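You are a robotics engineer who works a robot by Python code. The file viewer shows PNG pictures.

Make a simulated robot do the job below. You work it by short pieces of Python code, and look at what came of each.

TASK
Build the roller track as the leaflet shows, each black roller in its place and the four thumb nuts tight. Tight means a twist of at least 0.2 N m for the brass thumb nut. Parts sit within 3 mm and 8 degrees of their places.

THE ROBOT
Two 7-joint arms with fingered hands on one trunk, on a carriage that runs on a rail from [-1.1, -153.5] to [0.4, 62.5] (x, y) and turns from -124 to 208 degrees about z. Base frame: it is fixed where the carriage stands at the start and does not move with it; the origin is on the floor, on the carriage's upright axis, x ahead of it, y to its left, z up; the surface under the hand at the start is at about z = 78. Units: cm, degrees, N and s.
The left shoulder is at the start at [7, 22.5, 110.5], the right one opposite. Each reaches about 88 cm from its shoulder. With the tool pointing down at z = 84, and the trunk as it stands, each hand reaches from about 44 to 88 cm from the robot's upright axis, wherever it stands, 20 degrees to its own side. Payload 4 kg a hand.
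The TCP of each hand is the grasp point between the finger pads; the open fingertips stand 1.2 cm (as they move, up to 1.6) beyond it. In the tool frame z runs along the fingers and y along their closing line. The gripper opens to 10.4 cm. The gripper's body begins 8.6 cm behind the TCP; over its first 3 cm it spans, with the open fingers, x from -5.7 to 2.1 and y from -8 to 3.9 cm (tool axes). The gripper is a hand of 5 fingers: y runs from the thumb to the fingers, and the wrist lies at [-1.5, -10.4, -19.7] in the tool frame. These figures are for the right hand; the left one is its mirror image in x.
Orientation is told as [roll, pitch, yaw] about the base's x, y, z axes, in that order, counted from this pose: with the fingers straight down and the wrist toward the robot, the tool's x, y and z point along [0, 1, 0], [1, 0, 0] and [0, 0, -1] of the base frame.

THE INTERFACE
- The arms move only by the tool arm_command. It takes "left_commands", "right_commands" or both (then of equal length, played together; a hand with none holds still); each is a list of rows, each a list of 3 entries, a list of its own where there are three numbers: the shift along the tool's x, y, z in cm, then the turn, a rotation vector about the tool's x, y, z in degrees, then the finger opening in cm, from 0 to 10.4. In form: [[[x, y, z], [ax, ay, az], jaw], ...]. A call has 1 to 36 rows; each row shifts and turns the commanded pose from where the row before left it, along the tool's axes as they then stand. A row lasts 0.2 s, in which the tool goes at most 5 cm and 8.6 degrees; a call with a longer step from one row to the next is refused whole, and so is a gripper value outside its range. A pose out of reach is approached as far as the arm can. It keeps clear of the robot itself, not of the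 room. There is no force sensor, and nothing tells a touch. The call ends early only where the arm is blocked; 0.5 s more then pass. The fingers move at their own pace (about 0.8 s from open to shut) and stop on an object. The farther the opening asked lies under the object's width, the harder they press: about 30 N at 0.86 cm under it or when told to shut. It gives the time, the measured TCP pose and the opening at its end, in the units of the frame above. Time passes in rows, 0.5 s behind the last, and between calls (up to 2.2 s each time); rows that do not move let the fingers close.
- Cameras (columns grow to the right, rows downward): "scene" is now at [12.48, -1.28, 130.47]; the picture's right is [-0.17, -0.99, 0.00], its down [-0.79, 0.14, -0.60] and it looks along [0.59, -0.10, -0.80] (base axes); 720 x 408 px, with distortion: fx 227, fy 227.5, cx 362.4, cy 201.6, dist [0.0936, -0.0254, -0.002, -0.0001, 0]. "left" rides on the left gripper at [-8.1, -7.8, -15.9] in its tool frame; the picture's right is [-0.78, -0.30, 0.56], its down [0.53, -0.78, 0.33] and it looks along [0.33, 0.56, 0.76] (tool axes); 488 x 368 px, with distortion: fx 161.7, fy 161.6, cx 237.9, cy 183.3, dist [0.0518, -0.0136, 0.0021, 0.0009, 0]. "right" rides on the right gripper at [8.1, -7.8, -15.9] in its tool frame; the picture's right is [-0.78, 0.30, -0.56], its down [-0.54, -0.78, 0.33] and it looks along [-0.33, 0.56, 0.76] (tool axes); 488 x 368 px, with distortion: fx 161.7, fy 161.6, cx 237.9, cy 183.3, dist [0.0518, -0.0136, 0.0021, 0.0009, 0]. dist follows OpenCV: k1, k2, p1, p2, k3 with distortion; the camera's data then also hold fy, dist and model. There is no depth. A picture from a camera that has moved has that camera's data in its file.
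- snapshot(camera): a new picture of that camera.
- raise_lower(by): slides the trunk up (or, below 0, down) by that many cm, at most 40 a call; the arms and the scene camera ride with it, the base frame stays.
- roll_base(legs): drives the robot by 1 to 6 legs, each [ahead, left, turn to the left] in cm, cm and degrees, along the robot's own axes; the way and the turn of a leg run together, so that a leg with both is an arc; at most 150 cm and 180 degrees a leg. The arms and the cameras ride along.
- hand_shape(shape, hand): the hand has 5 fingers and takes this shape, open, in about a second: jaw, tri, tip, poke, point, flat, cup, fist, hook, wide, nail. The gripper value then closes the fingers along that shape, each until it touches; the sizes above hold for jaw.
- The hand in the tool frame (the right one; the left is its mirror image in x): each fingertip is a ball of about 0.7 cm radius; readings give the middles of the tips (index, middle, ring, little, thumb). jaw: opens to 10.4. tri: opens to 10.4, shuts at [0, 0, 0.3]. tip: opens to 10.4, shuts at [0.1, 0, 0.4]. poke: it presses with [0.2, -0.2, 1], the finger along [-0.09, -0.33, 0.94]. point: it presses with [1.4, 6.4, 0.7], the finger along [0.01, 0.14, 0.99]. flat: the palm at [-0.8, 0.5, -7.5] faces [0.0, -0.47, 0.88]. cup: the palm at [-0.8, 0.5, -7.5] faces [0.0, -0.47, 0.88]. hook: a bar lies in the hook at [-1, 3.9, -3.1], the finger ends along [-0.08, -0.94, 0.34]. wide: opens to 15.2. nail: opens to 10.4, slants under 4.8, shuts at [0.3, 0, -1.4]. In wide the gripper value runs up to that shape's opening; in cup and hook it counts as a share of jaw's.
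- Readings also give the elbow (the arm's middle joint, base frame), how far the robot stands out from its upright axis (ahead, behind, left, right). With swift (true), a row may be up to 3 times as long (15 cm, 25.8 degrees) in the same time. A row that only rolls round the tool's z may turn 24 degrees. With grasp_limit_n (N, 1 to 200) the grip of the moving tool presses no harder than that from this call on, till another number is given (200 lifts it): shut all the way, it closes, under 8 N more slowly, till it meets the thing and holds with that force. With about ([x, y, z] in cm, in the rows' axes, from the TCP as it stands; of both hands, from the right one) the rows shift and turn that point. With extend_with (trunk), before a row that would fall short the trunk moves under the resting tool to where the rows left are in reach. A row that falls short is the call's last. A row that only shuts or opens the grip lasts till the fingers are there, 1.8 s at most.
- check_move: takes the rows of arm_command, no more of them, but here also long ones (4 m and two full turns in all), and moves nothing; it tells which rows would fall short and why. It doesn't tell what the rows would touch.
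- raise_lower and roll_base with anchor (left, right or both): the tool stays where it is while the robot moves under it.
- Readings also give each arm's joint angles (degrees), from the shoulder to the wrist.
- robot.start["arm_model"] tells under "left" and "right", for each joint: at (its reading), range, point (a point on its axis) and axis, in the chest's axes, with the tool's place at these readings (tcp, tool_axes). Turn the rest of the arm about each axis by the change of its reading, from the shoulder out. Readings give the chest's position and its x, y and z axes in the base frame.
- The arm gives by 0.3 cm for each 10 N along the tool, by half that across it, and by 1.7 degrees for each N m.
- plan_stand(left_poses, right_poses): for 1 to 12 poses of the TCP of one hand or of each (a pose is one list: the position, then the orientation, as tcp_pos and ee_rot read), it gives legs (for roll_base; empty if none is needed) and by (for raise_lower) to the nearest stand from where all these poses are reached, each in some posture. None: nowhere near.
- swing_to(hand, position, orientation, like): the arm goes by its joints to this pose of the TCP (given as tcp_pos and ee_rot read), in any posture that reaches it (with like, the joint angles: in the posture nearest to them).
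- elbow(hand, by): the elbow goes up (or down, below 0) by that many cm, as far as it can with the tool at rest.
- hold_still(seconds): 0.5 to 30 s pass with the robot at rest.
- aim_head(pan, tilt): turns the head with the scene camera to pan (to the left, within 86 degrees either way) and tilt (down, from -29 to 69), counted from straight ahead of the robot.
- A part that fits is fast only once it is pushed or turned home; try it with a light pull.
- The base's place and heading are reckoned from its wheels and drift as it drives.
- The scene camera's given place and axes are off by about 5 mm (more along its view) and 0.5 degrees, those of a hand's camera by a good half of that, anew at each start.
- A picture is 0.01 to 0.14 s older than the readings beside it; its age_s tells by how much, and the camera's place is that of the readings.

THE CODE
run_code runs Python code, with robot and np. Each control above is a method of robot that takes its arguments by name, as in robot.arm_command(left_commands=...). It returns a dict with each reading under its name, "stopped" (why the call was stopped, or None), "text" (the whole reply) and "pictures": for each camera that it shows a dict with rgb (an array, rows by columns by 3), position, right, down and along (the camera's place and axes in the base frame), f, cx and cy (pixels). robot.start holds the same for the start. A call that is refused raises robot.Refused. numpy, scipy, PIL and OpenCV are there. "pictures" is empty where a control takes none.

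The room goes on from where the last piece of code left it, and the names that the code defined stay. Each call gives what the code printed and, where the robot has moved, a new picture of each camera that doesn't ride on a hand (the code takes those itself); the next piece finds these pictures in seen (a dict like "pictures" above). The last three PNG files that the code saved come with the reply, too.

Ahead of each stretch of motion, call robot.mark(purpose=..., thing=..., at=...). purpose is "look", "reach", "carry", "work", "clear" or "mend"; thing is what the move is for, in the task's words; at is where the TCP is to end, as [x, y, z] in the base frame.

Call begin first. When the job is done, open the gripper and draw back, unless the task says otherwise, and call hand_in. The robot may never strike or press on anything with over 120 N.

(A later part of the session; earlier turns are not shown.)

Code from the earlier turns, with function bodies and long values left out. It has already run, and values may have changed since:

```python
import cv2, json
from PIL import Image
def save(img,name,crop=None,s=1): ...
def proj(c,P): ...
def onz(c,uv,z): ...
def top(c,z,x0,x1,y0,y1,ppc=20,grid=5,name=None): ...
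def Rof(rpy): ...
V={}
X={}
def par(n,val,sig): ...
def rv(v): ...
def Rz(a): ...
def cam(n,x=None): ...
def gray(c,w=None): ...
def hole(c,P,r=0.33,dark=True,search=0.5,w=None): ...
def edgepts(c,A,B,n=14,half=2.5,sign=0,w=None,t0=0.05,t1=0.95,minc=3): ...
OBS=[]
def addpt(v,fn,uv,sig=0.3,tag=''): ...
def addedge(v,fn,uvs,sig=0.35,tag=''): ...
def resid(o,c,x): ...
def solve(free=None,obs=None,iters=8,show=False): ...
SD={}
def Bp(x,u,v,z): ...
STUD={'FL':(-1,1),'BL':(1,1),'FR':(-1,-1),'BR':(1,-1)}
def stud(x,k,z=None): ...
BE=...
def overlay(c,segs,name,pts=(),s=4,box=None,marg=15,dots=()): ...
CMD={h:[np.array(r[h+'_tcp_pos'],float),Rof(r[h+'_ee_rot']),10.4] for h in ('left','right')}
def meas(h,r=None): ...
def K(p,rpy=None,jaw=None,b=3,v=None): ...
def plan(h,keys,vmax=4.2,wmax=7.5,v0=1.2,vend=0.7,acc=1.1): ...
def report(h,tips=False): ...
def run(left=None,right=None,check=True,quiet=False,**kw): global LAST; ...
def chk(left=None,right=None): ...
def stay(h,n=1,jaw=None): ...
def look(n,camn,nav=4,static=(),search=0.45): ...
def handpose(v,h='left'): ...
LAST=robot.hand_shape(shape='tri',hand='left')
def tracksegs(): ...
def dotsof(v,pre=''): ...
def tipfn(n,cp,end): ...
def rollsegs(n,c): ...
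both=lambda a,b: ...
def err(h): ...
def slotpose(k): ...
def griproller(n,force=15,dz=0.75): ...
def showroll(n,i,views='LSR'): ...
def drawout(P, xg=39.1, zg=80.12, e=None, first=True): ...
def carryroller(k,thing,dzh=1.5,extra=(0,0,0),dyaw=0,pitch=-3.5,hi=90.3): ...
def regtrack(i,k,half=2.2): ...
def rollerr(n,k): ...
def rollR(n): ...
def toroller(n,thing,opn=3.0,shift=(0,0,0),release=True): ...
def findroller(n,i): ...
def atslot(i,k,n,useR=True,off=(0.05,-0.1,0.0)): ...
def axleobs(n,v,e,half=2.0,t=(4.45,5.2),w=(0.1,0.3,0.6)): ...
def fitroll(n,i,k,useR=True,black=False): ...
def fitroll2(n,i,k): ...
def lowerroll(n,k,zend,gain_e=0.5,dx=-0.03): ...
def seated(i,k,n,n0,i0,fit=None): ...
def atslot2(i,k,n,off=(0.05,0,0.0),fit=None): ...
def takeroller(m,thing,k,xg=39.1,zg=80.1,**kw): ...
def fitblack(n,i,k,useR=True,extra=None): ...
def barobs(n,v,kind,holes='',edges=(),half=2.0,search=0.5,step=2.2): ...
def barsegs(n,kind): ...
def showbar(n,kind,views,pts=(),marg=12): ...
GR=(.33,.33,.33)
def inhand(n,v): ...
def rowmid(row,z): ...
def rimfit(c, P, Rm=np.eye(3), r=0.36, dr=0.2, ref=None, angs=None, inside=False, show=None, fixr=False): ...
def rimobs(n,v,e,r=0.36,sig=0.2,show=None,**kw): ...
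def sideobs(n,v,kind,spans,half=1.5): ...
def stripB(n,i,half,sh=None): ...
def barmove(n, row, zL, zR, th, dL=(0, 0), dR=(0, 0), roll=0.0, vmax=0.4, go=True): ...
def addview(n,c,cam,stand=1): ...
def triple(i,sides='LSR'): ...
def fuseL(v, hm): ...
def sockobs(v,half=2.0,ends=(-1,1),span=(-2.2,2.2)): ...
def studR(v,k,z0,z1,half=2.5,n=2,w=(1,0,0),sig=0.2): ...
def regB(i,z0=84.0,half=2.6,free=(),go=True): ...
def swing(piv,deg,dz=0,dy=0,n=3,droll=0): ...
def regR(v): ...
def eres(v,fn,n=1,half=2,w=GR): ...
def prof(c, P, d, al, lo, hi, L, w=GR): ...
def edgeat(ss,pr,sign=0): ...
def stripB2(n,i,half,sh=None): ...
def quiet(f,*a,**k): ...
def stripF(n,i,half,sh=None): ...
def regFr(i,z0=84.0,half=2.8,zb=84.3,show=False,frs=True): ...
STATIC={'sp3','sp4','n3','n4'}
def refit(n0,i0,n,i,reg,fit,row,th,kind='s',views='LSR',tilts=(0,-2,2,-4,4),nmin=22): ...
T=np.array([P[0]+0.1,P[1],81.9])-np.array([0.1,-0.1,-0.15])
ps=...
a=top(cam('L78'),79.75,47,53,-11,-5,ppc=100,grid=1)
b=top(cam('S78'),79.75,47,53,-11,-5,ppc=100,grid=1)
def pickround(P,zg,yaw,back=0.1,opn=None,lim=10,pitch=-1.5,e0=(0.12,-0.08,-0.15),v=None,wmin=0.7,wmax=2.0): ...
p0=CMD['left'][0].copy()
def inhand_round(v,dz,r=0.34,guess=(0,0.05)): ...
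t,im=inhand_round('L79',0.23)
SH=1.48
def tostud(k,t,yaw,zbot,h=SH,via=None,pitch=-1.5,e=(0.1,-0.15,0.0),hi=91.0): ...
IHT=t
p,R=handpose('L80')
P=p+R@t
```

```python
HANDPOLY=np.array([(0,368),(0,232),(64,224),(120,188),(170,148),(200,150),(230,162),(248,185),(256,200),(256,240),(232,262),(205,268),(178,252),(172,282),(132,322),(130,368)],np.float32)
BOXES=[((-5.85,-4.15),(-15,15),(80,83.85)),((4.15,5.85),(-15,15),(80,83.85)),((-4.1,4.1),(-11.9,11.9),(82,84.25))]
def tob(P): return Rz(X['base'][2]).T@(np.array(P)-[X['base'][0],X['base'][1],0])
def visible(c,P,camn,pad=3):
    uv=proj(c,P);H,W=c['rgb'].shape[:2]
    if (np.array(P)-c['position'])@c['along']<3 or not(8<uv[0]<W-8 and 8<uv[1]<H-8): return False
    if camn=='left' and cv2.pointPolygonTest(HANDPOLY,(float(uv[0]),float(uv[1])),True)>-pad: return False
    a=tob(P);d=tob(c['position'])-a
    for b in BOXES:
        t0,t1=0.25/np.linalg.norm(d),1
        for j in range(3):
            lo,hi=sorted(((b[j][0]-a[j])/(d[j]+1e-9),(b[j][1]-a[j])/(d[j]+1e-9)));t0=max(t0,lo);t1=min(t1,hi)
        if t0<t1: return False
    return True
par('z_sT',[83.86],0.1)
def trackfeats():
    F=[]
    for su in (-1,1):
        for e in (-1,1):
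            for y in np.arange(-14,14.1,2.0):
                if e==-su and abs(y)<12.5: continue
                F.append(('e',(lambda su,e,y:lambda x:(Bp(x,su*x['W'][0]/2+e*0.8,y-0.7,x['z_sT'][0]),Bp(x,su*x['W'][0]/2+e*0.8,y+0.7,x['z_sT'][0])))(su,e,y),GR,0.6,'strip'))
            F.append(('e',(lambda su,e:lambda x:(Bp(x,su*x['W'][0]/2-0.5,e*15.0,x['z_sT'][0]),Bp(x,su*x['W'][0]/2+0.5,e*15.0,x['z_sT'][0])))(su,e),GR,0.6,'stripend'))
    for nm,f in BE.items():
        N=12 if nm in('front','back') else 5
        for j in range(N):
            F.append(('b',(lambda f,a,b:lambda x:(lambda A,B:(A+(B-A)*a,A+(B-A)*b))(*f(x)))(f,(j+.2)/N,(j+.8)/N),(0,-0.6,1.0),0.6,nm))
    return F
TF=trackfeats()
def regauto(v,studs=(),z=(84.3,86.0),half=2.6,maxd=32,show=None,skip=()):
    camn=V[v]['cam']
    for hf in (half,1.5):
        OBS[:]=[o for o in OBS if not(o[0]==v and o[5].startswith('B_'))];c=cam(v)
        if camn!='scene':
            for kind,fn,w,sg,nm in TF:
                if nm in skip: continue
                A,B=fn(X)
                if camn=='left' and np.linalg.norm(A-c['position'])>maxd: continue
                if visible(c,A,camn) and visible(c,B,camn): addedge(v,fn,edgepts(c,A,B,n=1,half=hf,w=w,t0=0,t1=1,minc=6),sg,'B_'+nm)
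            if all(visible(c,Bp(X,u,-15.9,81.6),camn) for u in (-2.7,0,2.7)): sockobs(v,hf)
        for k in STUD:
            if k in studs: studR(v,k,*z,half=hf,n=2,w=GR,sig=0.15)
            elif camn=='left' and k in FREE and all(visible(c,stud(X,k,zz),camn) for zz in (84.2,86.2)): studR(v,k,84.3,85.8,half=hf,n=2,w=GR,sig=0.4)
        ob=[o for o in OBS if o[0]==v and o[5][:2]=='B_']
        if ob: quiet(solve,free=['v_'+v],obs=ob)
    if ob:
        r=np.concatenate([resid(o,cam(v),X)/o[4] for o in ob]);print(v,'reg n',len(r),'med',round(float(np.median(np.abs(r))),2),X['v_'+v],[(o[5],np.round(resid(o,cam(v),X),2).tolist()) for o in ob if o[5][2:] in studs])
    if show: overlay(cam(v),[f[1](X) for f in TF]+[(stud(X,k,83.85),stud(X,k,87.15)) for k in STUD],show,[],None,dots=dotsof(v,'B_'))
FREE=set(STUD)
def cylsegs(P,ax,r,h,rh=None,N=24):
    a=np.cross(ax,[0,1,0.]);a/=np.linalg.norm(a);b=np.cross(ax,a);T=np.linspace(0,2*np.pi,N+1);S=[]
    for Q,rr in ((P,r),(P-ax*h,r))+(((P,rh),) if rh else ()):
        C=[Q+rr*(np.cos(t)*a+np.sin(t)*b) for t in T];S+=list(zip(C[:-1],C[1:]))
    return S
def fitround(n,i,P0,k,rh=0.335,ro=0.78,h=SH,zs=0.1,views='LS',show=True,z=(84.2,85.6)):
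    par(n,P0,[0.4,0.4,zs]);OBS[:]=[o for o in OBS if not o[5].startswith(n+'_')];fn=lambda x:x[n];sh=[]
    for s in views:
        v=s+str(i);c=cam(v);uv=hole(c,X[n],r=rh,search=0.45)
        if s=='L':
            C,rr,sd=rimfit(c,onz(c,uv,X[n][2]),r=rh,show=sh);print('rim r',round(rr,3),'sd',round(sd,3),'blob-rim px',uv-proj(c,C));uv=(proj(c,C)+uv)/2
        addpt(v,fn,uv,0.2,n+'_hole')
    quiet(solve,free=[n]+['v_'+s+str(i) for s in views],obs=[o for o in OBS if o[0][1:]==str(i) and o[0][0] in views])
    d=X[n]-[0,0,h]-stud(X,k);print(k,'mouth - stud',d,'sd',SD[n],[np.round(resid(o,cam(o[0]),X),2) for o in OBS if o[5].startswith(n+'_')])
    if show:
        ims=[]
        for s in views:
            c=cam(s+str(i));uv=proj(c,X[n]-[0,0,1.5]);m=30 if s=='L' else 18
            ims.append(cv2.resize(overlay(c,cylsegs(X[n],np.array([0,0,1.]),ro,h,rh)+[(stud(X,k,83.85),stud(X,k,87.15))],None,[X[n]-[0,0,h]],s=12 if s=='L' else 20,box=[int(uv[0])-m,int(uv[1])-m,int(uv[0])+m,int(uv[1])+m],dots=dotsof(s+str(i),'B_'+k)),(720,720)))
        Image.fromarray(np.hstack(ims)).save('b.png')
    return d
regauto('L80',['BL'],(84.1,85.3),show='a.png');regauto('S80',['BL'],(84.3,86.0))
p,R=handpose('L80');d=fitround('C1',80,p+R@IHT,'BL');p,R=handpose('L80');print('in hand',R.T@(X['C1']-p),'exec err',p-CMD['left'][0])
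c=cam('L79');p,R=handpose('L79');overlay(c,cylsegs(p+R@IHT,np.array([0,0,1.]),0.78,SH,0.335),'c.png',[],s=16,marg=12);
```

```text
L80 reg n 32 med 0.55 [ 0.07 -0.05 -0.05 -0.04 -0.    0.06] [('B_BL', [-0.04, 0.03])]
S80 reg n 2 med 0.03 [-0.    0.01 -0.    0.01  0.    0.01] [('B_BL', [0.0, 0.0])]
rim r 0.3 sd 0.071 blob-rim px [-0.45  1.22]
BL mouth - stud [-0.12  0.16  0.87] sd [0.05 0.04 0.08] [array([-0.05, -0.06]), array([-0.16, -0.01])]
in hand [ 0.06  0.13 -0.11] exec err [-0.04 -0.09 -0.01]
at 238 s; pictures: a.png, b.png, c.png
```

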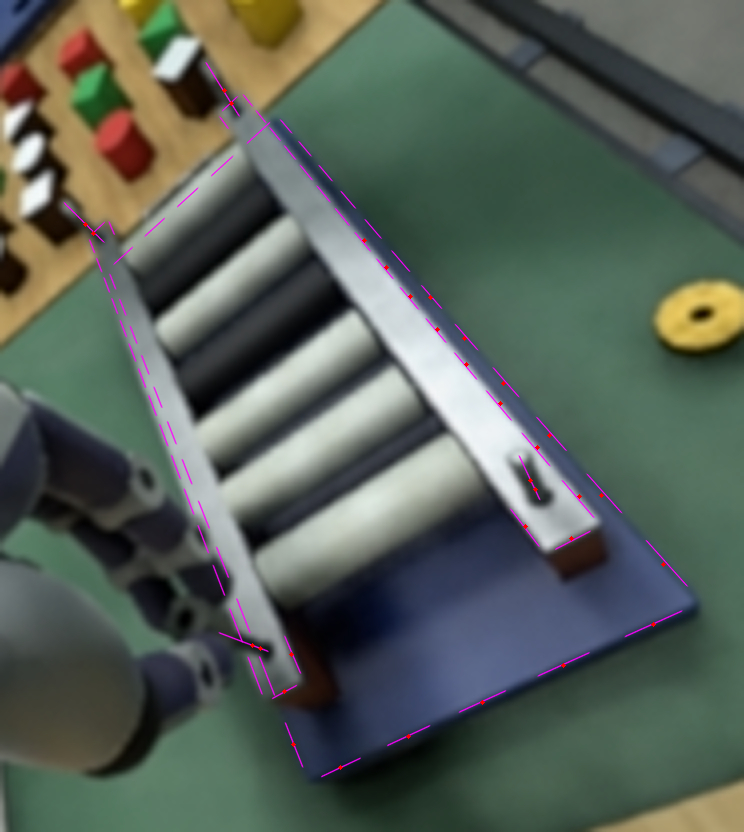

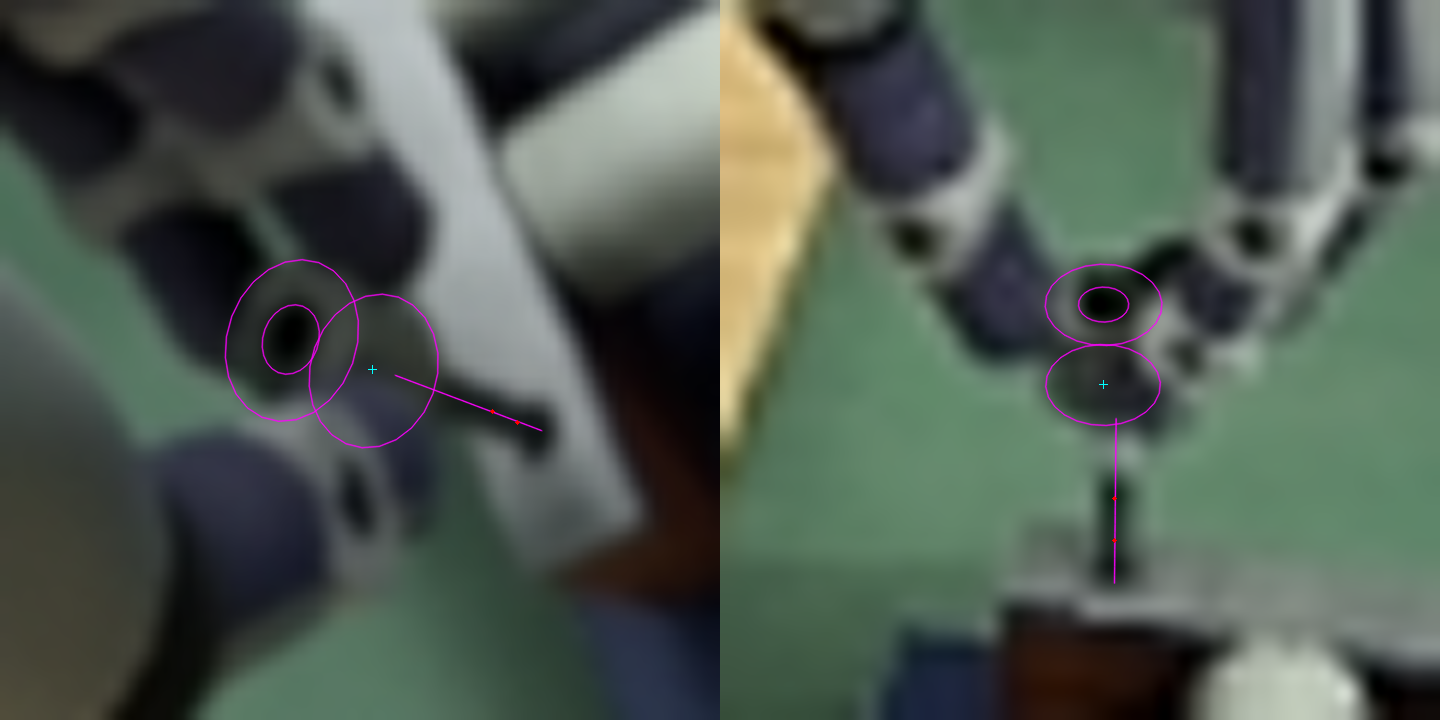

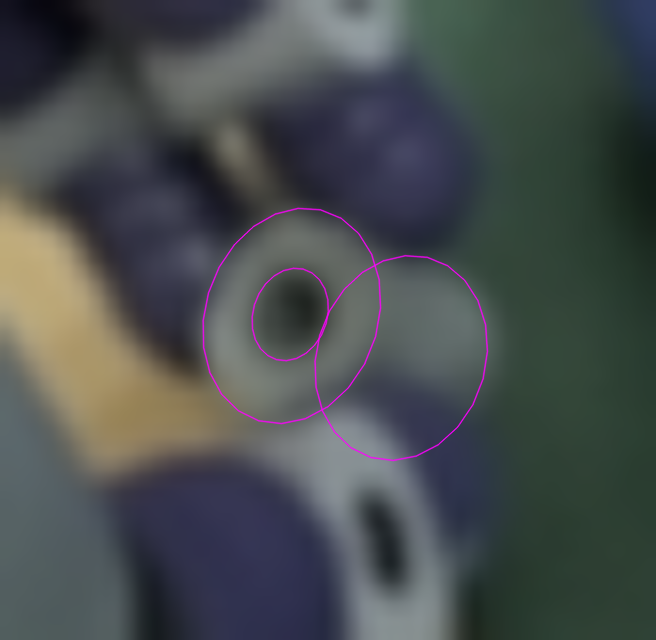

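```python
def enh(c,box,s=20,g=0.55,lo=None,hi=None):
    a=cv2.resize(c['rgb'][box[1]:box[3],box[0]:box[2]].astype(np.float32),None,fx=s,fy=s,interpolation=cv2.INTER_CUBIC)
    hi=np.percentile(a,97) if hi is None else hi
    return (255*np.clip(a/hi,0,1)**g).astype(np.uint8)
look('L80b','left',nav=12)
box=[224,198,256,230];ims=[]
for v in ('L79','L80b'):
    im=enh(V[v]['c'],box,g=0.8).copy()
    for u in range(box[0],box[2],2): cv2.line(im,(int((u-box[0]+.5)*20),0),(int((u-box[0]+.5)*20),8),(0,255,255),1)
    p,R=handpose('L79');uv=proj(cam('L79'),p+R@IHT);cv2.drawMarker(im,tuple(int(a) for a in (uv-box[:2]+.5)*20),(255,0,255),cv2.MARKER_CROSS,14,1)
    uv2=proj(cam('L80'),X['C1']);cv2.drawMarker(im,tuple(int(a) for a in (uv2-box[:2]+.5)*20),(0,255,255),cv2.MARKER_CROSS,14,1);ims.append(im)
print(uv,uv2);Image.fromarray(np.hstack(ims)).save('a.png')
```

```text
[237.62 213.14] [237.71 213.78]
at 238 s; pictures: a.png
```

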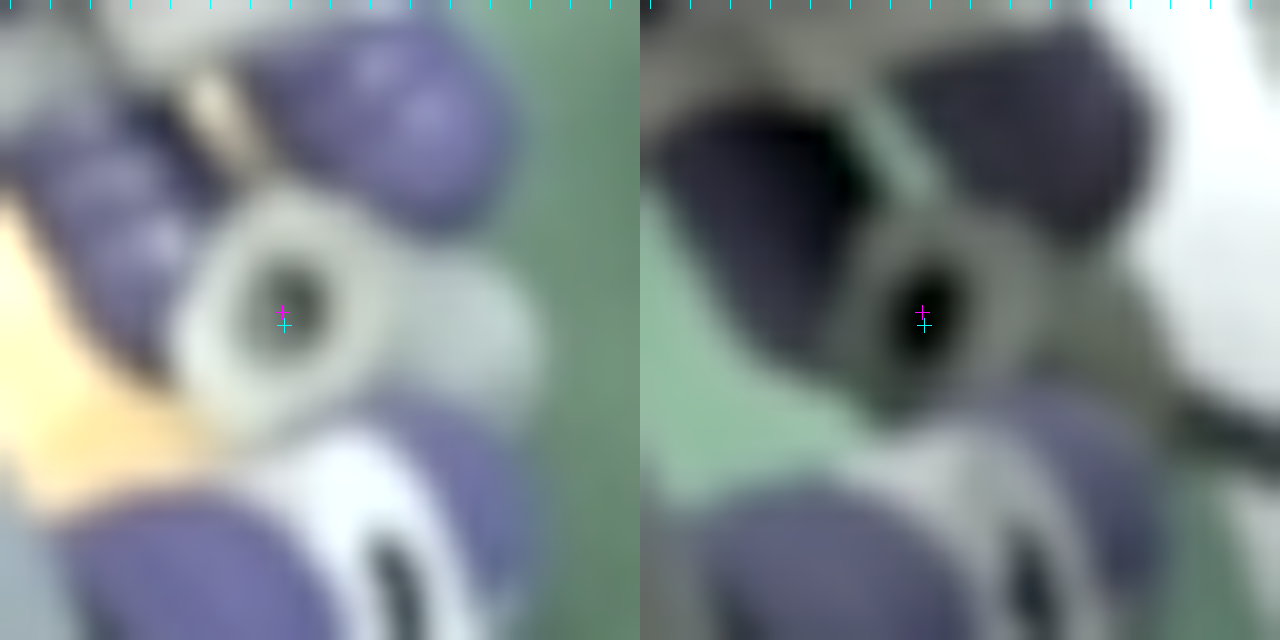

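```python
def fitround(n,i,P0,k,uvL=None,rh=0.335,ro=0.78,h=SH,zs=0.1,views='LS',show=True,sigS=0.2):
    par(n,P0,[0.4,0.4,zs]);OBS[:]=[o for o in OBS if not o[5].startswith(n+'_')];fn=lambda x:x[n]
    for s in views:
        v=s+str(i);c=cam(v)
        if s=='L' and uvL is not None: uv=np.array(uvL,float);print('blob',hole(c,onz(c,uv,X[n][2]),r=rh,search=0.3),'used',uv)
        else: uv=hole(c,X[n],r=rh,search=0.45)
        addpt(v,fn,uv,0.2 if s=='L' else sigS,n+'_hole')
    quiet(solve,free=[n]+['v_'+s+str(i) for s in views],obs=[o for o in OBS if o[0][1:]==str(i) and o[0][0] in views])
    d=X[n]-[0,0,h]-stud(X,k);p,R=handpose('L%d'%i)
    print(k,'mouth - stud',d,'sd',SD[n],[np.round(resid(o,cam(o[0]),X),2) for o in OBS if o[5].startswith(n+'_')],'in hand',R.T@(X[n]-p),'exec err',p-CMD['left'][0])
    if show:
        ims=[]
        for s in 'LS':
            c=dict(cam(s+str(i)));uv=proj(c,X[n]-[0,0,1.2]);m=30 if s=='L' else 18
            c['rgb']=(255*(c['rgb']/255.)**0.7).astype(np.uint8)
            ims.append(cv2.resize(overlay(c,cylsegs(X[n],np.array([0,0,1.]),ro,h,rh)+[(stud(X,k,83.85),stud(X,k,87.15))],None,[X[n]-[0,0,h]],s=12 if s=='L' else 20,box=[int(uv[0])-m,int(uv[1])-m,int(uv[0])+m,int(uv[1])+m],dots=dotsof(s+str(i),'B_'+k)),(720,720)))
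        Image.fromarray(np.hstack(ims)).save('b.png')
    return d
def lookround(n,i,k,t,uvL,zL=(84.1,85.2),zS=(84.3,85.8),**kw):
    triple(i,'LS');regauto('L%d'%i,[k] if zL else [],zL);regauto('S%d'%i,[k] if zS else [],zS)
    p,R=handpose('L%d'%i);return fitround(n,i,p+R@t,k,uvL,**kw)
def nudge(d,dz,n=2,vmax=0.35):
    p0,R_=CMD['left'][0].copy(),CMD['left'][1];A=p0+[d[0],d[1],0]
    m=max(1,int(np.ceil(abs(dz)/vmax)));first=min(0.1,abs(dz)/3)*np.sign(dz)
    run([(A+[0,0,first],R_,CMD['left'][2])]+[(A+[0,0,first+(dz-first)*j/m],R_,CMD['left'][2]) for j in range(1,m+1)],quiet=True);report('left')
UV=[237.7,213.3]
p,R=handpose('L80');d=fitround('C1',80,p+R@IHT,'BL',UV);IHT=R.T@(X['C1']-p)
nudge(-d,0.35-d[2])
d=lookround('C1b',81,'BL',IHT,UV)
```

```text
blob [237.61 214.27] used [237.7 213.3]
BL mouth - stud [-0.17  0.14  0.93] sd [0.05 0.04 0.07] [array([-0.03, -0.04]), array([-0.1,  0. ])] in hand [ 0.01  0.15 -0.18] exec err [-0.04 -0.09 -0.02]
left t 238.6 pos [ 55.92 -14.15  88.56] rpy [  0.1  -1.4 -89.9] w 0.75 | err [ 0.04 -0.15 -0.11] [-0.15 -0.2  -0.05] | q [79, 39, -77, 87, 109, -68, -48] chest [-0.06, -24.24, 110.18] 
L81 reg n 33 med 0.58 [ 0.06  0.01 -0.09  0.03  0.02  0.09] [('B_BL', [-0.13, 0.03])]
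S81 reg n 2 med 0.03 [-0.    0.01 -0.    0.01  0.    0.01] [('B_BL', [0.0, 0.0])]
blob [237.77 214.17] used [237.7 213.3]
BL mouth - stud [ 0.04 -0.05  0.27] sd [0.05 0.04 0.07] [array([0.  , 0.02]), array([0.04, 0.04])] in hand [-0.03  0.17 -0.22] exec err [ 0.04 -0.12 -0.14]
at 239 s; pictures: scene, b.png
```

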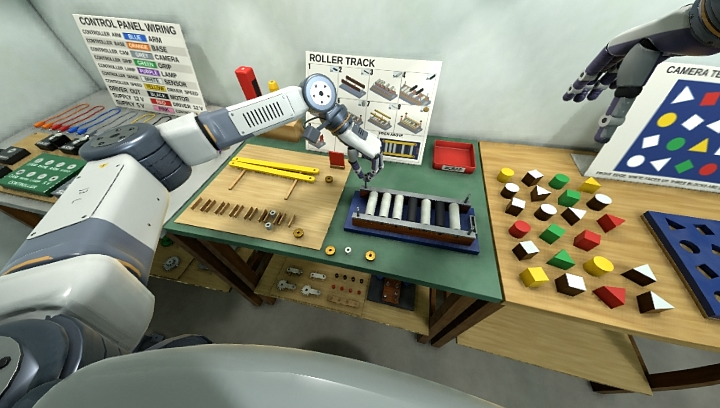

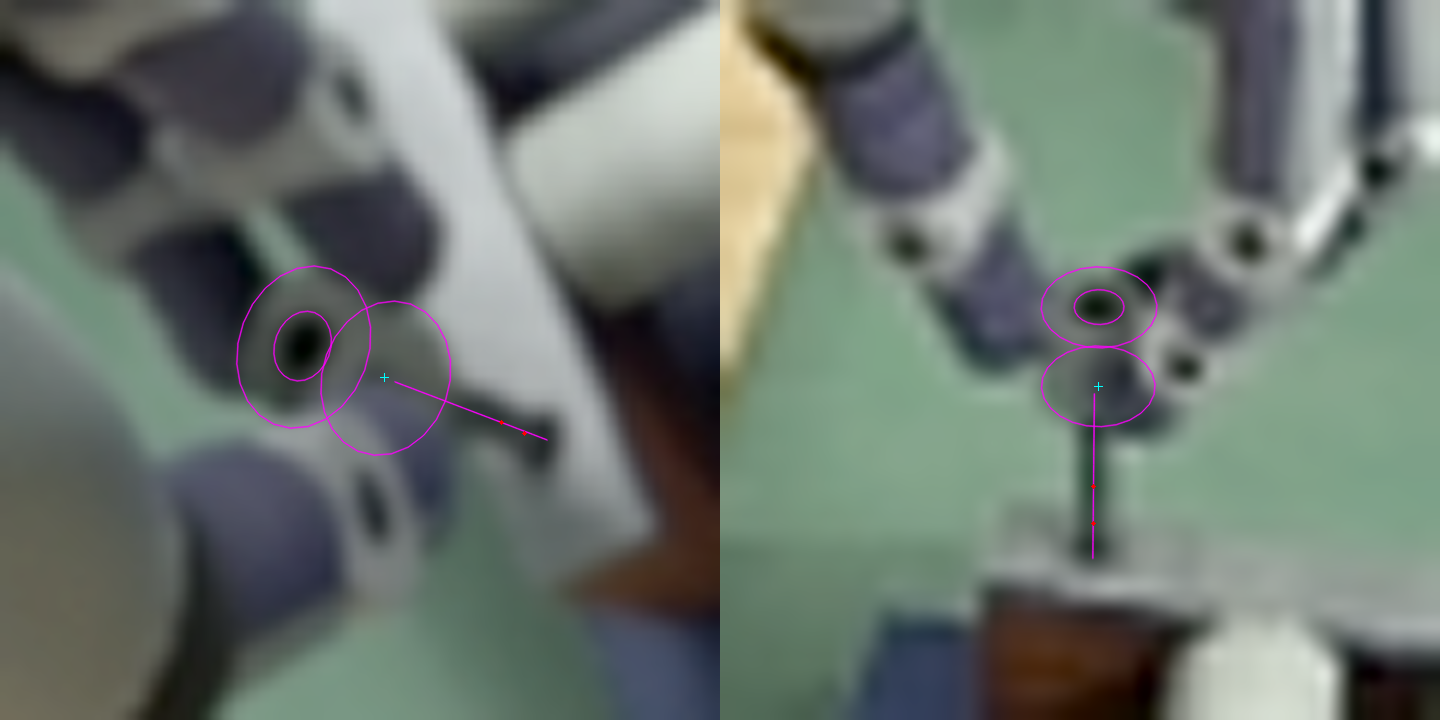

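```python
nudge([-0.03,0.04],-0.9,vmax=0.25)
d=lookround('C1c',82,'BL',IHT,UV,zL=(84.0,84.6),zS=(84.2,85.0))
```

```text
left t 239.9 pos [ 55.89 -14.02  87.76] rpy [  0.1  -1.5 -89.8] w 0.75 | err [ 0.04 -0.06 -0.01] [-0.25 -0.2   0.05] | q [78, 40, -77, 87, 108, -68, -49] chest [-0.06, -24.25, 110.18] 
L82 reg n 32 med 0.65 [-0.12 -0.04 -0.01 -0.01  0.04  0.15] [('B_BL', [0.06, -0.06])]
S82 reg n 2 med 0.03 [-0.    0.01  0.    0.01  0.    0.01] [('B_BL', [0.0, 0.0])]
blob [237.54 214.08] used [237.7 213.3]
BL mouth - stud [ 0.17  0.02 -0.63] sd [0.05 0.04 0.08] [array([-0.05, -0.02]), array([-0.1 ,  0.05])] in hand [-0.02  0.23 -0.11] exec err [ 0.19 -0.03 -0.04]
at 240 s; pictures: scene, b.png
```

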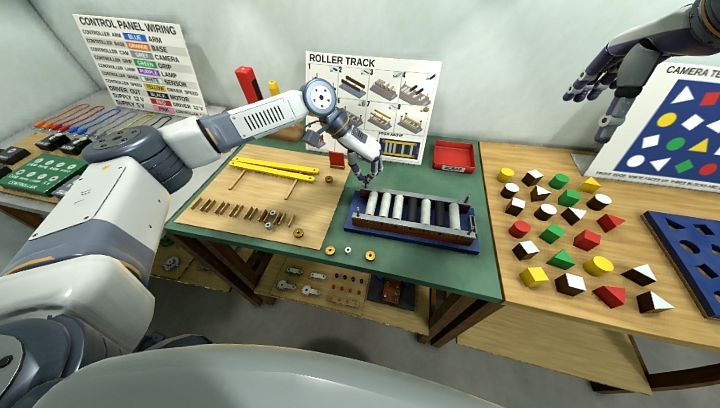

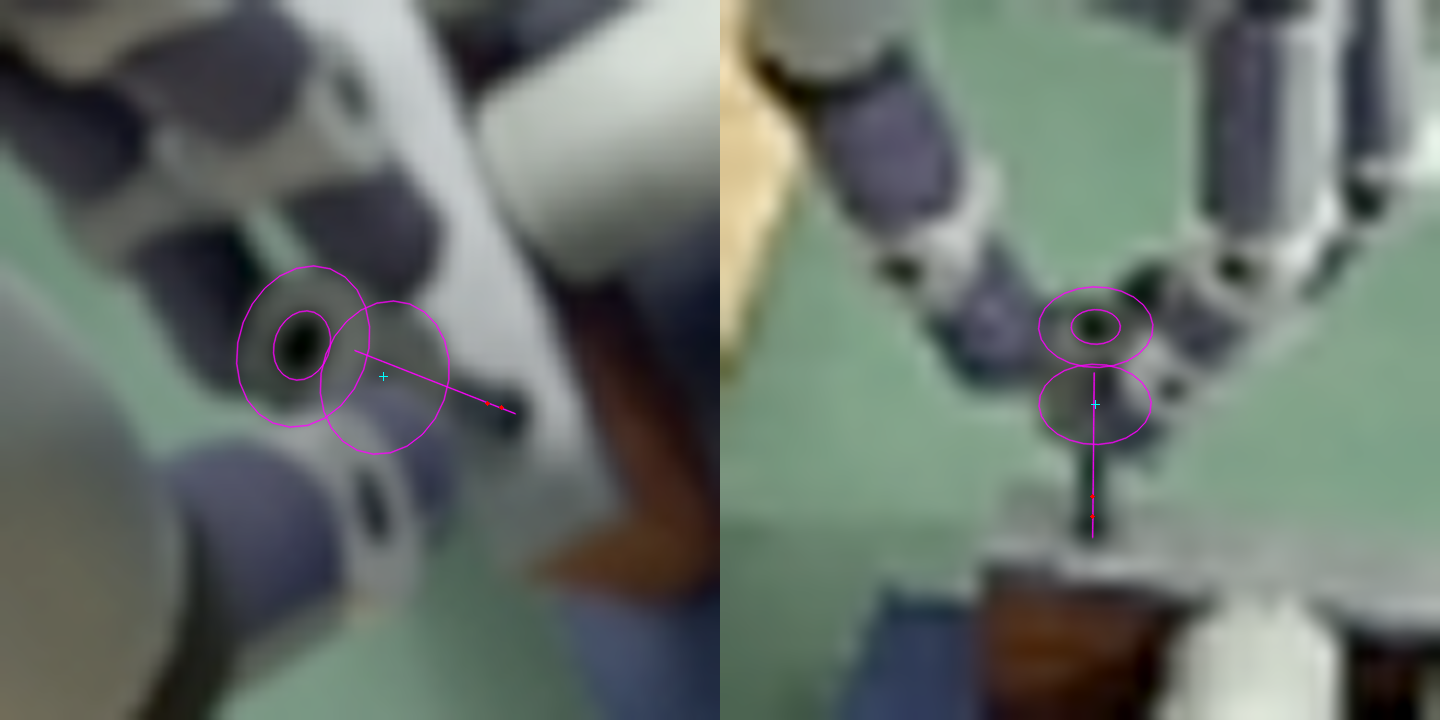

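```python
nudge([-0.06,0.0],-1.7,vmax=0.35)
look('L83','left');look('S83','scene');fuseL('L83',meas('left'))
def peek(i,P,mL=40,mS=22,name='b.png',views='LS'):
    ims=[]
    for s in views:
        c=dict(cam(s+str(i)));uv=proj(c,P);m=mL if s=='L' else mS;c['rgb']=(255*(c['rgb']/255.)**0.75).astype(np.uint8)
        x0,y0=max(0,int(uv[0])-m),max(0,int(uv[1])-m)
        ims.append(cv2.resize(c['rgb'][y0:y0+2*m,x0:x0+2*m],(700,700),interpolation=cv2.INTER_CUBIC))
    Image.fromarray(np.hstack(ims)).save(name)
peek(83,stud(X,'BL',85.5))
```

```text
left t 241.4 pos [ 56.02 -14.14  86.09] rpy [  0.   -1.4 -89.9] w 0.82 | err [ 0.23 -0.18  0.02] [-0.15 -0.1  -0.05] | q [76, 39, -77, 86, 108, -66, -50] chest [-0.06, -24.23, 110.18]
at 241 s; pictures: scene, b.png
```

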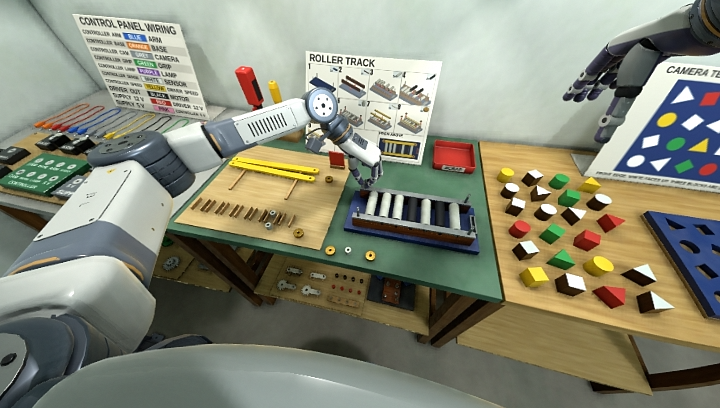

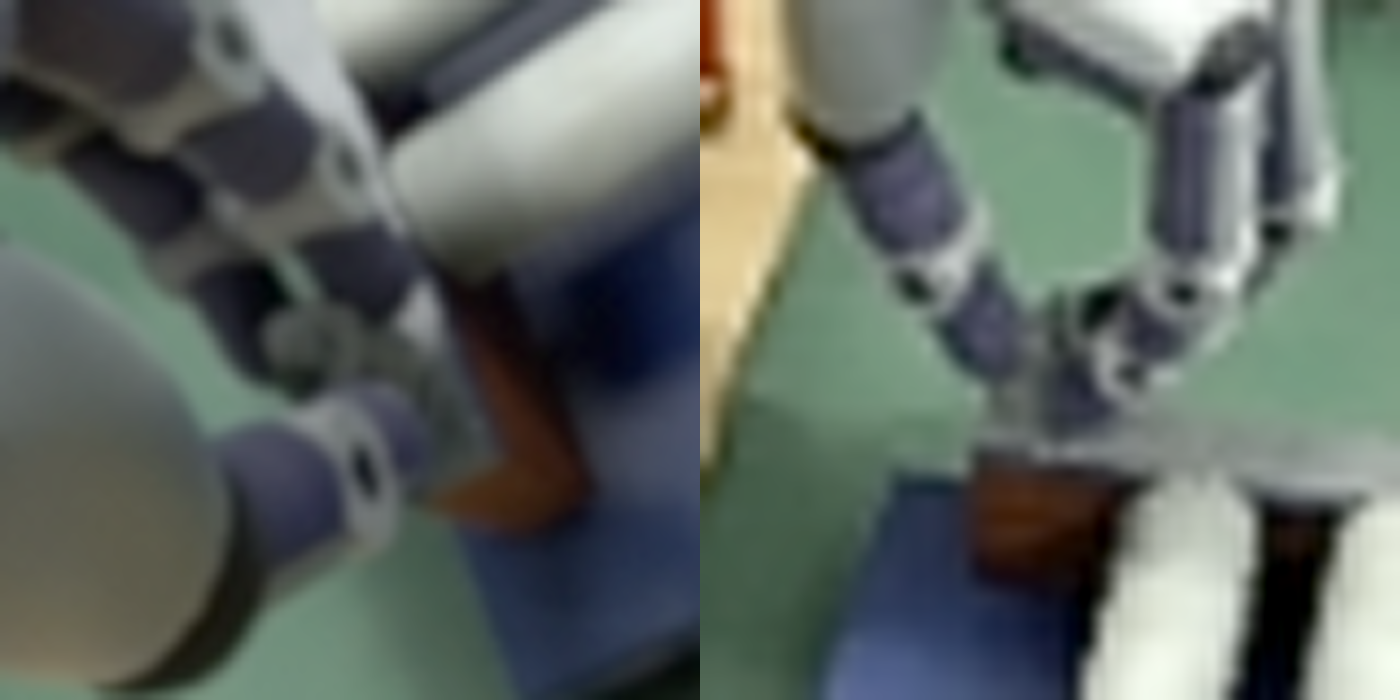

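```python
def release_goto(P,zh,yaw,thing,opn=2.2,opn2=2.4,down=0.55,hi=90.0,pitch=-1.5,what='spacer',via=None):
    p0,R_=CMD['left'][0].copy(),CMD['left'][1];j=CMD['left'][2]
    if down: run([(p0-[0,0,down/2],R_,j),(p0-[0,0,down],R_,j),(p0-[0,0,down],R_,opn)],quiet=True)
    else: run([(p0,R_,opn)],quiet=True)
    p0=CMD['left'][0].copy()
    robot.mark(purpose='clear',thing=what,at=[round(float(a),1) for a in [p0[0],p0[1],hi]])
    T=np.array([P[0],P[1],zh])-np.array([0.1,-0.08,-0.1]);d=T-p0;d[2]=0;u=d/np.linalg.norm(d)
    ks=[K([p0[0],p0[1],88.4],b=0.4,v=2.0),K(np.r_[(p0+u*1.0)[:2],hi],b=1.2)]+(via or [])+[K(np.r_[(T-u*0.3)[:2],hi-2.5],[0.1,pitch,yaw],opn2,b=2.5),K(T)]
    ps=plan('left',ks,v0=0.7)
    assert 'every row is in reach' in chk(ps)
    robot.mark(purpose='reach',thing=thing,at=[round(float(P[0]),1),round(float(P[1]),1),round(float(P[2]),1)])
    run(ps)
def findround(i,P,rh=0.335,name='a.png'):
    triple(i,'LS');c=cam('L%d'%i);P=np.array(P,float);P0=onz(c,hole(c,P,r=rh,search=0.6),P[2]);sh=[]
    C,rr,sd=rimfit(c,P0,r=rh,show=sh);s=cam('S%d'%i);Cs=onz(s,hole(s,P,r=rh,search=0.5),P[2])
    print('old',P,'L blob',P0,'L rim',C,round(rr,3),round(sd,3),'S',Cs);peek(i,P,name=name);return (C+P0)/2
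release_goto(X['sp4'],81.9,-90,'second white spacer')
P=findround(84,X['sp4']);overlay(cam('S84'),tracksegs(),'b.png',[],None);
```

```text
10 rows: every row is in reach
left fingertips at the last pose, as now bent (base frame): [[37.1, -15.3, 81.6], [38.9, -15.3, 81.6], [40.5, -12.6, 87.6], [41.7, -12.6, 88.2], [38.1, -11.6, 81.7]]
left t 245.5 pos [ 37.91 -13.38  81.82] rpy [  0.4  -1.8 -90.3] w 2.09 | err [ 0.    0.06 -0.18] [-0.3  -0.3  -0.29] | q [68, 58, -83, 125, 92, -52, -30] chest [-0.24, -24.27, 110.55] 
old [ 38.01 -13.52  79.78] L blob [ 37.98 -13.42  79.78] L rim [ 37.96 -13.43  79.78] 0.305 0.048 S [ 37.98 -13.52  79.78]
at 246 s; pictures: scene, a.png, b.png
```

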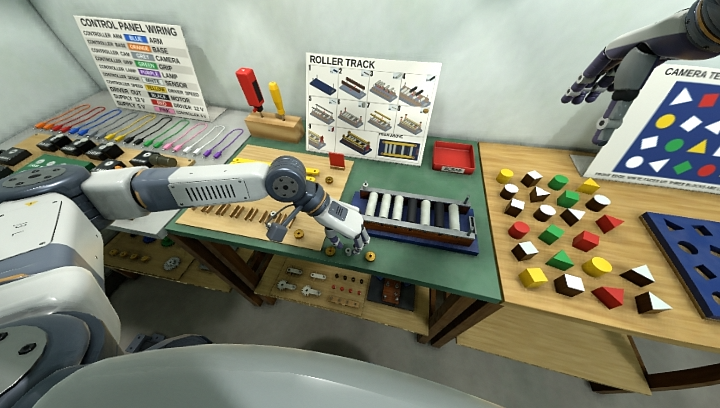

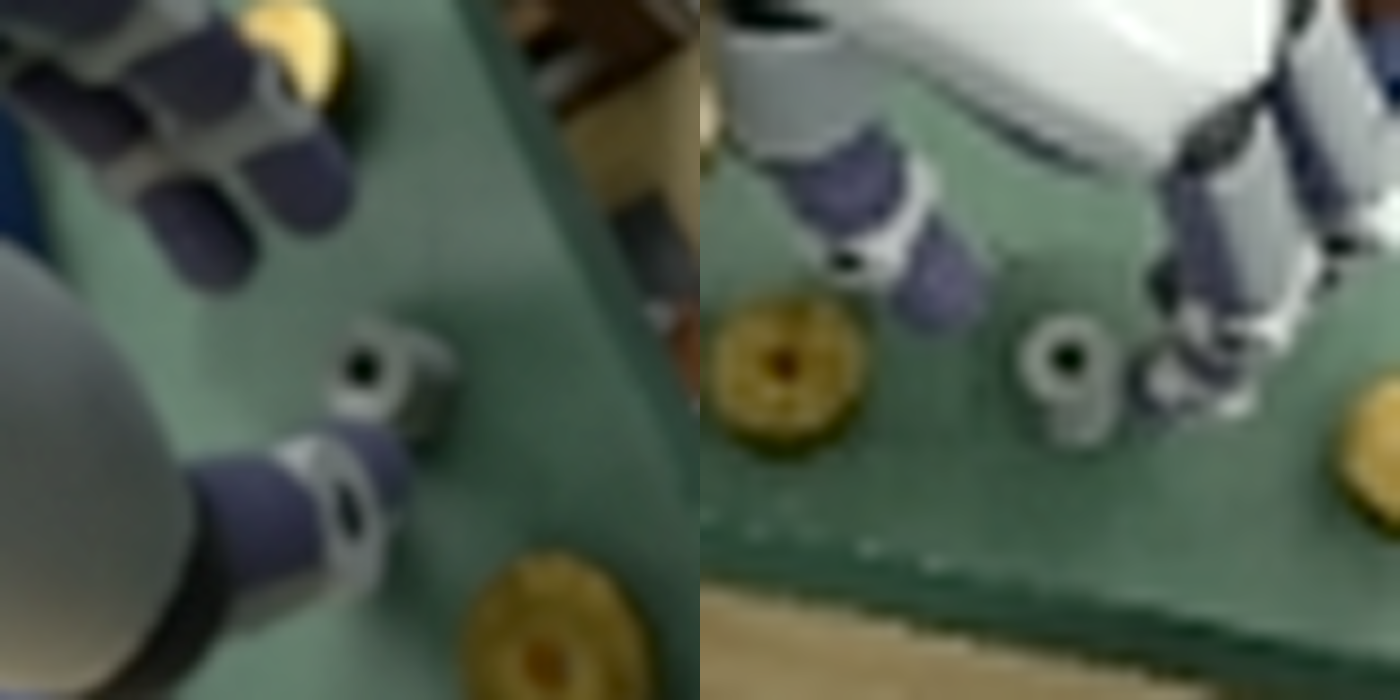

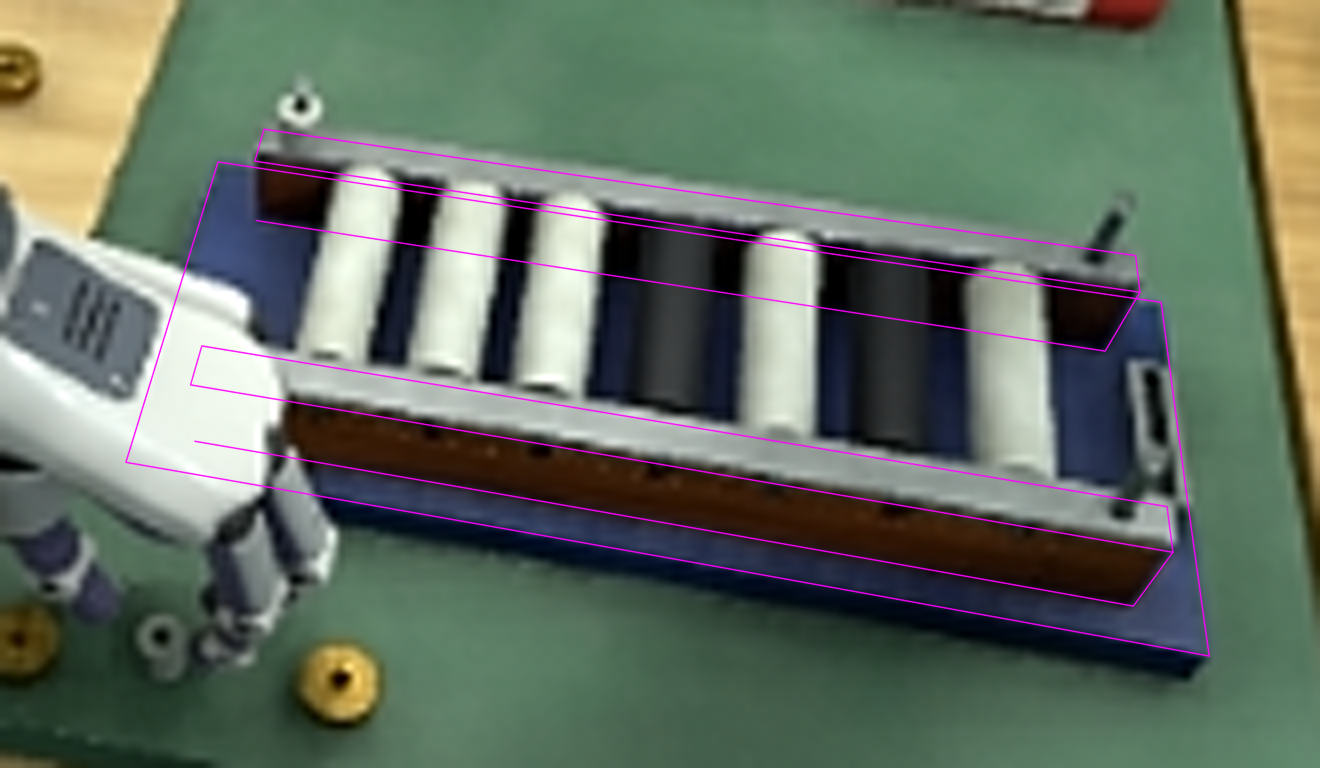

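```python
def topz(v,k,zg=85.35,r=0.6):
    # height of a bright ring's top on a stud, from its outline in one picture
    c=cam(v);best=[]
    for z in np.arange(zg-1,zg+1.6,0.05):
        T=np.linspace(0,2*np.pi,24,endpoint=False);P=stud(X,k,z)+np.c_[np.cos(T),np.sin(T),0*T]*r
        uv=proj(c,P).astype(np.float32);best.append((cv2.remap(gray(c),uv[:,0:1],uv[:,1:2],cv2.INTER_CUBIC).mean(),z))
    return round(max(best)[1],2)
print('BL spacer top',topz('S84','BL'))
pickround((P+X['sp4'])/2,79.52,-90,back=0.12,v='L84',wmin=0.55);STATIC.discard('sp4')
robot.mark(purpose='carry',thing='second white spacer onto the front left stud',at=[45.9,-14.3,85.2])
tostud('FL',np.array([0.0,0.15,-0.22]),-90,87.9,e=(0.0,-0.1,-0.05),hi=90.2)
triple(85,'LS');regauto('L85',['FL'],(84.1,85.2));regauto('S85',['FL'],(84.3,85.8))
p,R=handpose('L85');d=fitround('C2',85,p+R@np.array([0,0.15,-0.22]),'FL')
Image.fromarray(enh(V['L85']['c'],[224,198,256,230],g=0.8)).save('a.png');print(proj(cam('L85'),X['C2']))
```

```text
BL spacer top 85.75
e [ 0.05  0.   -0.22]
left t 246.6 pos [ 37.97 -13.36  79.64] rpy [ -0.3  -1.5 -89.9] w 2.09 | err [ 0.06 -0.05 -0.06] [-0.25  0.2  -0.06] | q [65, 58, -84, 124, 90, -51, -31] chest [-0.23, -24.27, 110.55] 
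left t 247.8 pos [ 37.96 -13.35  79.63] rpy [ -0.3  -1.5 -89.9] w 0.47 | err [ 0.05 -0.04 -0.07] [-0.25  0.2  -0.06] | q [65, 58, -84, 124, 90, -51, -31] chest [-0.23, -24.27, 110.55] 
  tips [[-0.89, 0.85, 0.44], [0.89, 1.16, 0.42], [2.51, -0.64, -5.82], [3.61, -0.78, -6.41], [-0.09, -0.99, 0.34]]
Traceback (most recent call last):
  File "code139", line 9, in <module>
    pickround((P+X['sp4'])/2,79.52,-90,back=0.12,v='L84',wmin=0.55);STATIC.discard('sp4')
    ~~~~~~~~~^^^^^^^^^^^^^^^^^^^^^^^^^^^^^^^^^^^^^^^^^^^^^^^^^^^^^^
  File "code131", line 7, in pickround
    assert wmin<LAST['left_grip_width']<wmax
           ^^^^^^^^^^^^^^^^^^^^^^^^^^^^^^^^^
AssertionError
at 248 s; pictures: scene
```

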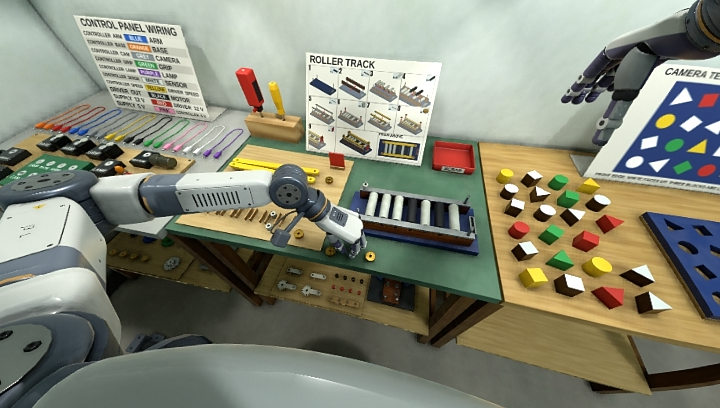

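```python
triple(85,'LS');peek(85,meas('left')[0],mL=25,mS=16,name='a.png')
c=cam('S84');overlay(c,cylsegs(stud(X,'BL',85.35),np.array([0,0,1.]),0.78,SH,0.335),'b.png',[stud(X,'BL',87.15)],s=25,marg=8);
```

```text
at 248 s; pictures: a.png, b.png
```

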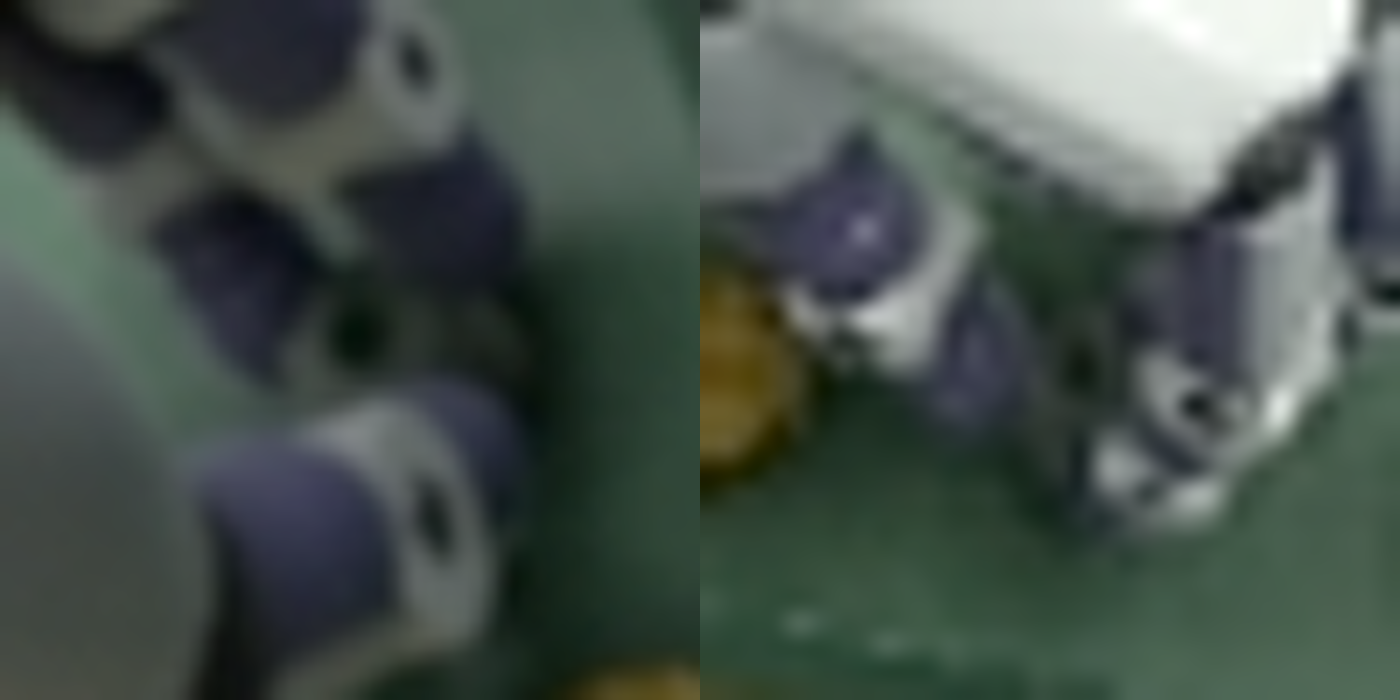

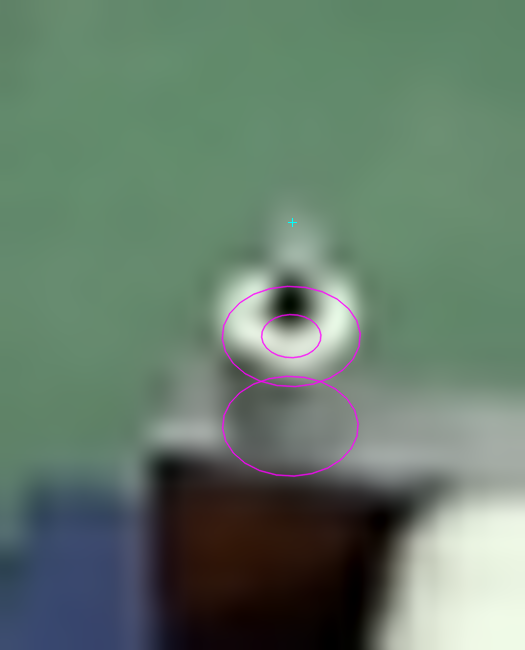

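```python
STATIC.discard('sp4')
robot.mark(purpose='carry',thing='second white spacer onto the front left stud',at=[45.9,-14.3,85.2])
t0=np.array([0.1,0.15,-0.13])
tostud('FL',t0,-90,87.9,e=(0.0,-0.1,-0.05),hi=90.2);report('left',True)
triple(86,'LS');regauto('L86',['FL'],(84.1,85.2));regauto('S86',['FL'],(84.3,85.8))
p,R=handpose('L86');d=fitround('C2',86,p+R@t0,'FL')
def showhole(v,uv=None,name='a.png',box=[224,198,256,230]):
    im=enh(V[v]['c'],box,g=0.8).copy()
    for u in range(box[0],box[2],2): cv2.line(im,(int((u-box[0]+.5)*20),0),(int((u-box[0]+.5)*20),8),(0,255,255),1)
    if uv is not None: cv2.drawMarker(im,tuple(int(a) for a in (np.array(uv)-box[:2]+.5)*20),(255,0,255),cv2.MARKER_CROSS,14,1);print(uv)
    Image.fromarray(im).save(name)
showhole('L86',proj(cam('L86'),X['C2']));save(V['L86']['c']['rgb'],'c.png',s=3)
```

```text
8 rows: every row is in reach
left fingertips at the last pose, as now bent (base frame): [[44.9, -15.0, 88.9], [46.7, -15.2, 88.9], [48.3, -13.3, 95.0], [49.4, -13.2, 95.6], [45.7, -13.1, 88.9]]
left t 249.8 pos [ 45.78 -14.    89.18] rpy [  0.   -1.4 -90. ] w 0.58 | err [-0.01  0.1  -0.12] [-0.15 -0.1  -0.15] | q [76, 50, -76, 112, 104, -63, -34] chest [-0.23, -24.27, 110.54] 
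left t 249.8 pos [ 45.78 -14.    89.18] rpy [  0.   -1.4 -90. ] w 0.58 | err [-0.01  0.1  -0.12] [-0.15 -0.1  -0.15] | q [76, 50, -76, 112, 104, -63, -34] chest [-0.23, -24.27, 110.54] 
  tips [[-0.8, 0.83, 0.46], [0.91, 1.03, 0.46], [2.48, -0.36, -6.6], [3.69, -0.65, -7.01], [-0.1, -0.84, 0.2]]
L86 reg n 21 med 0.16 [ 0.02 -0.09 -0.01 -0.05  0.01  0.04] [('B_FL', [-0.02, -0.05])]
S86 reg n 2 med 0.05 [ 0.   -0.01 -0.   -0.02 -0.01 -0.02] [('B_FL', [-0.0, -0.01])]
FL mouth - stud [0.08 0.13 0.81] sd [0.05 0.04 0.07] [array([-0.01, -0.04]), array([-0.08, -0.03])] in hand [ 0.21  0.19 -0.06] exec err [-0.04  0.07 -0.07]
[237.23 213.87]
at 250 s; pictures: scene, b.png, a.png, c.png
```

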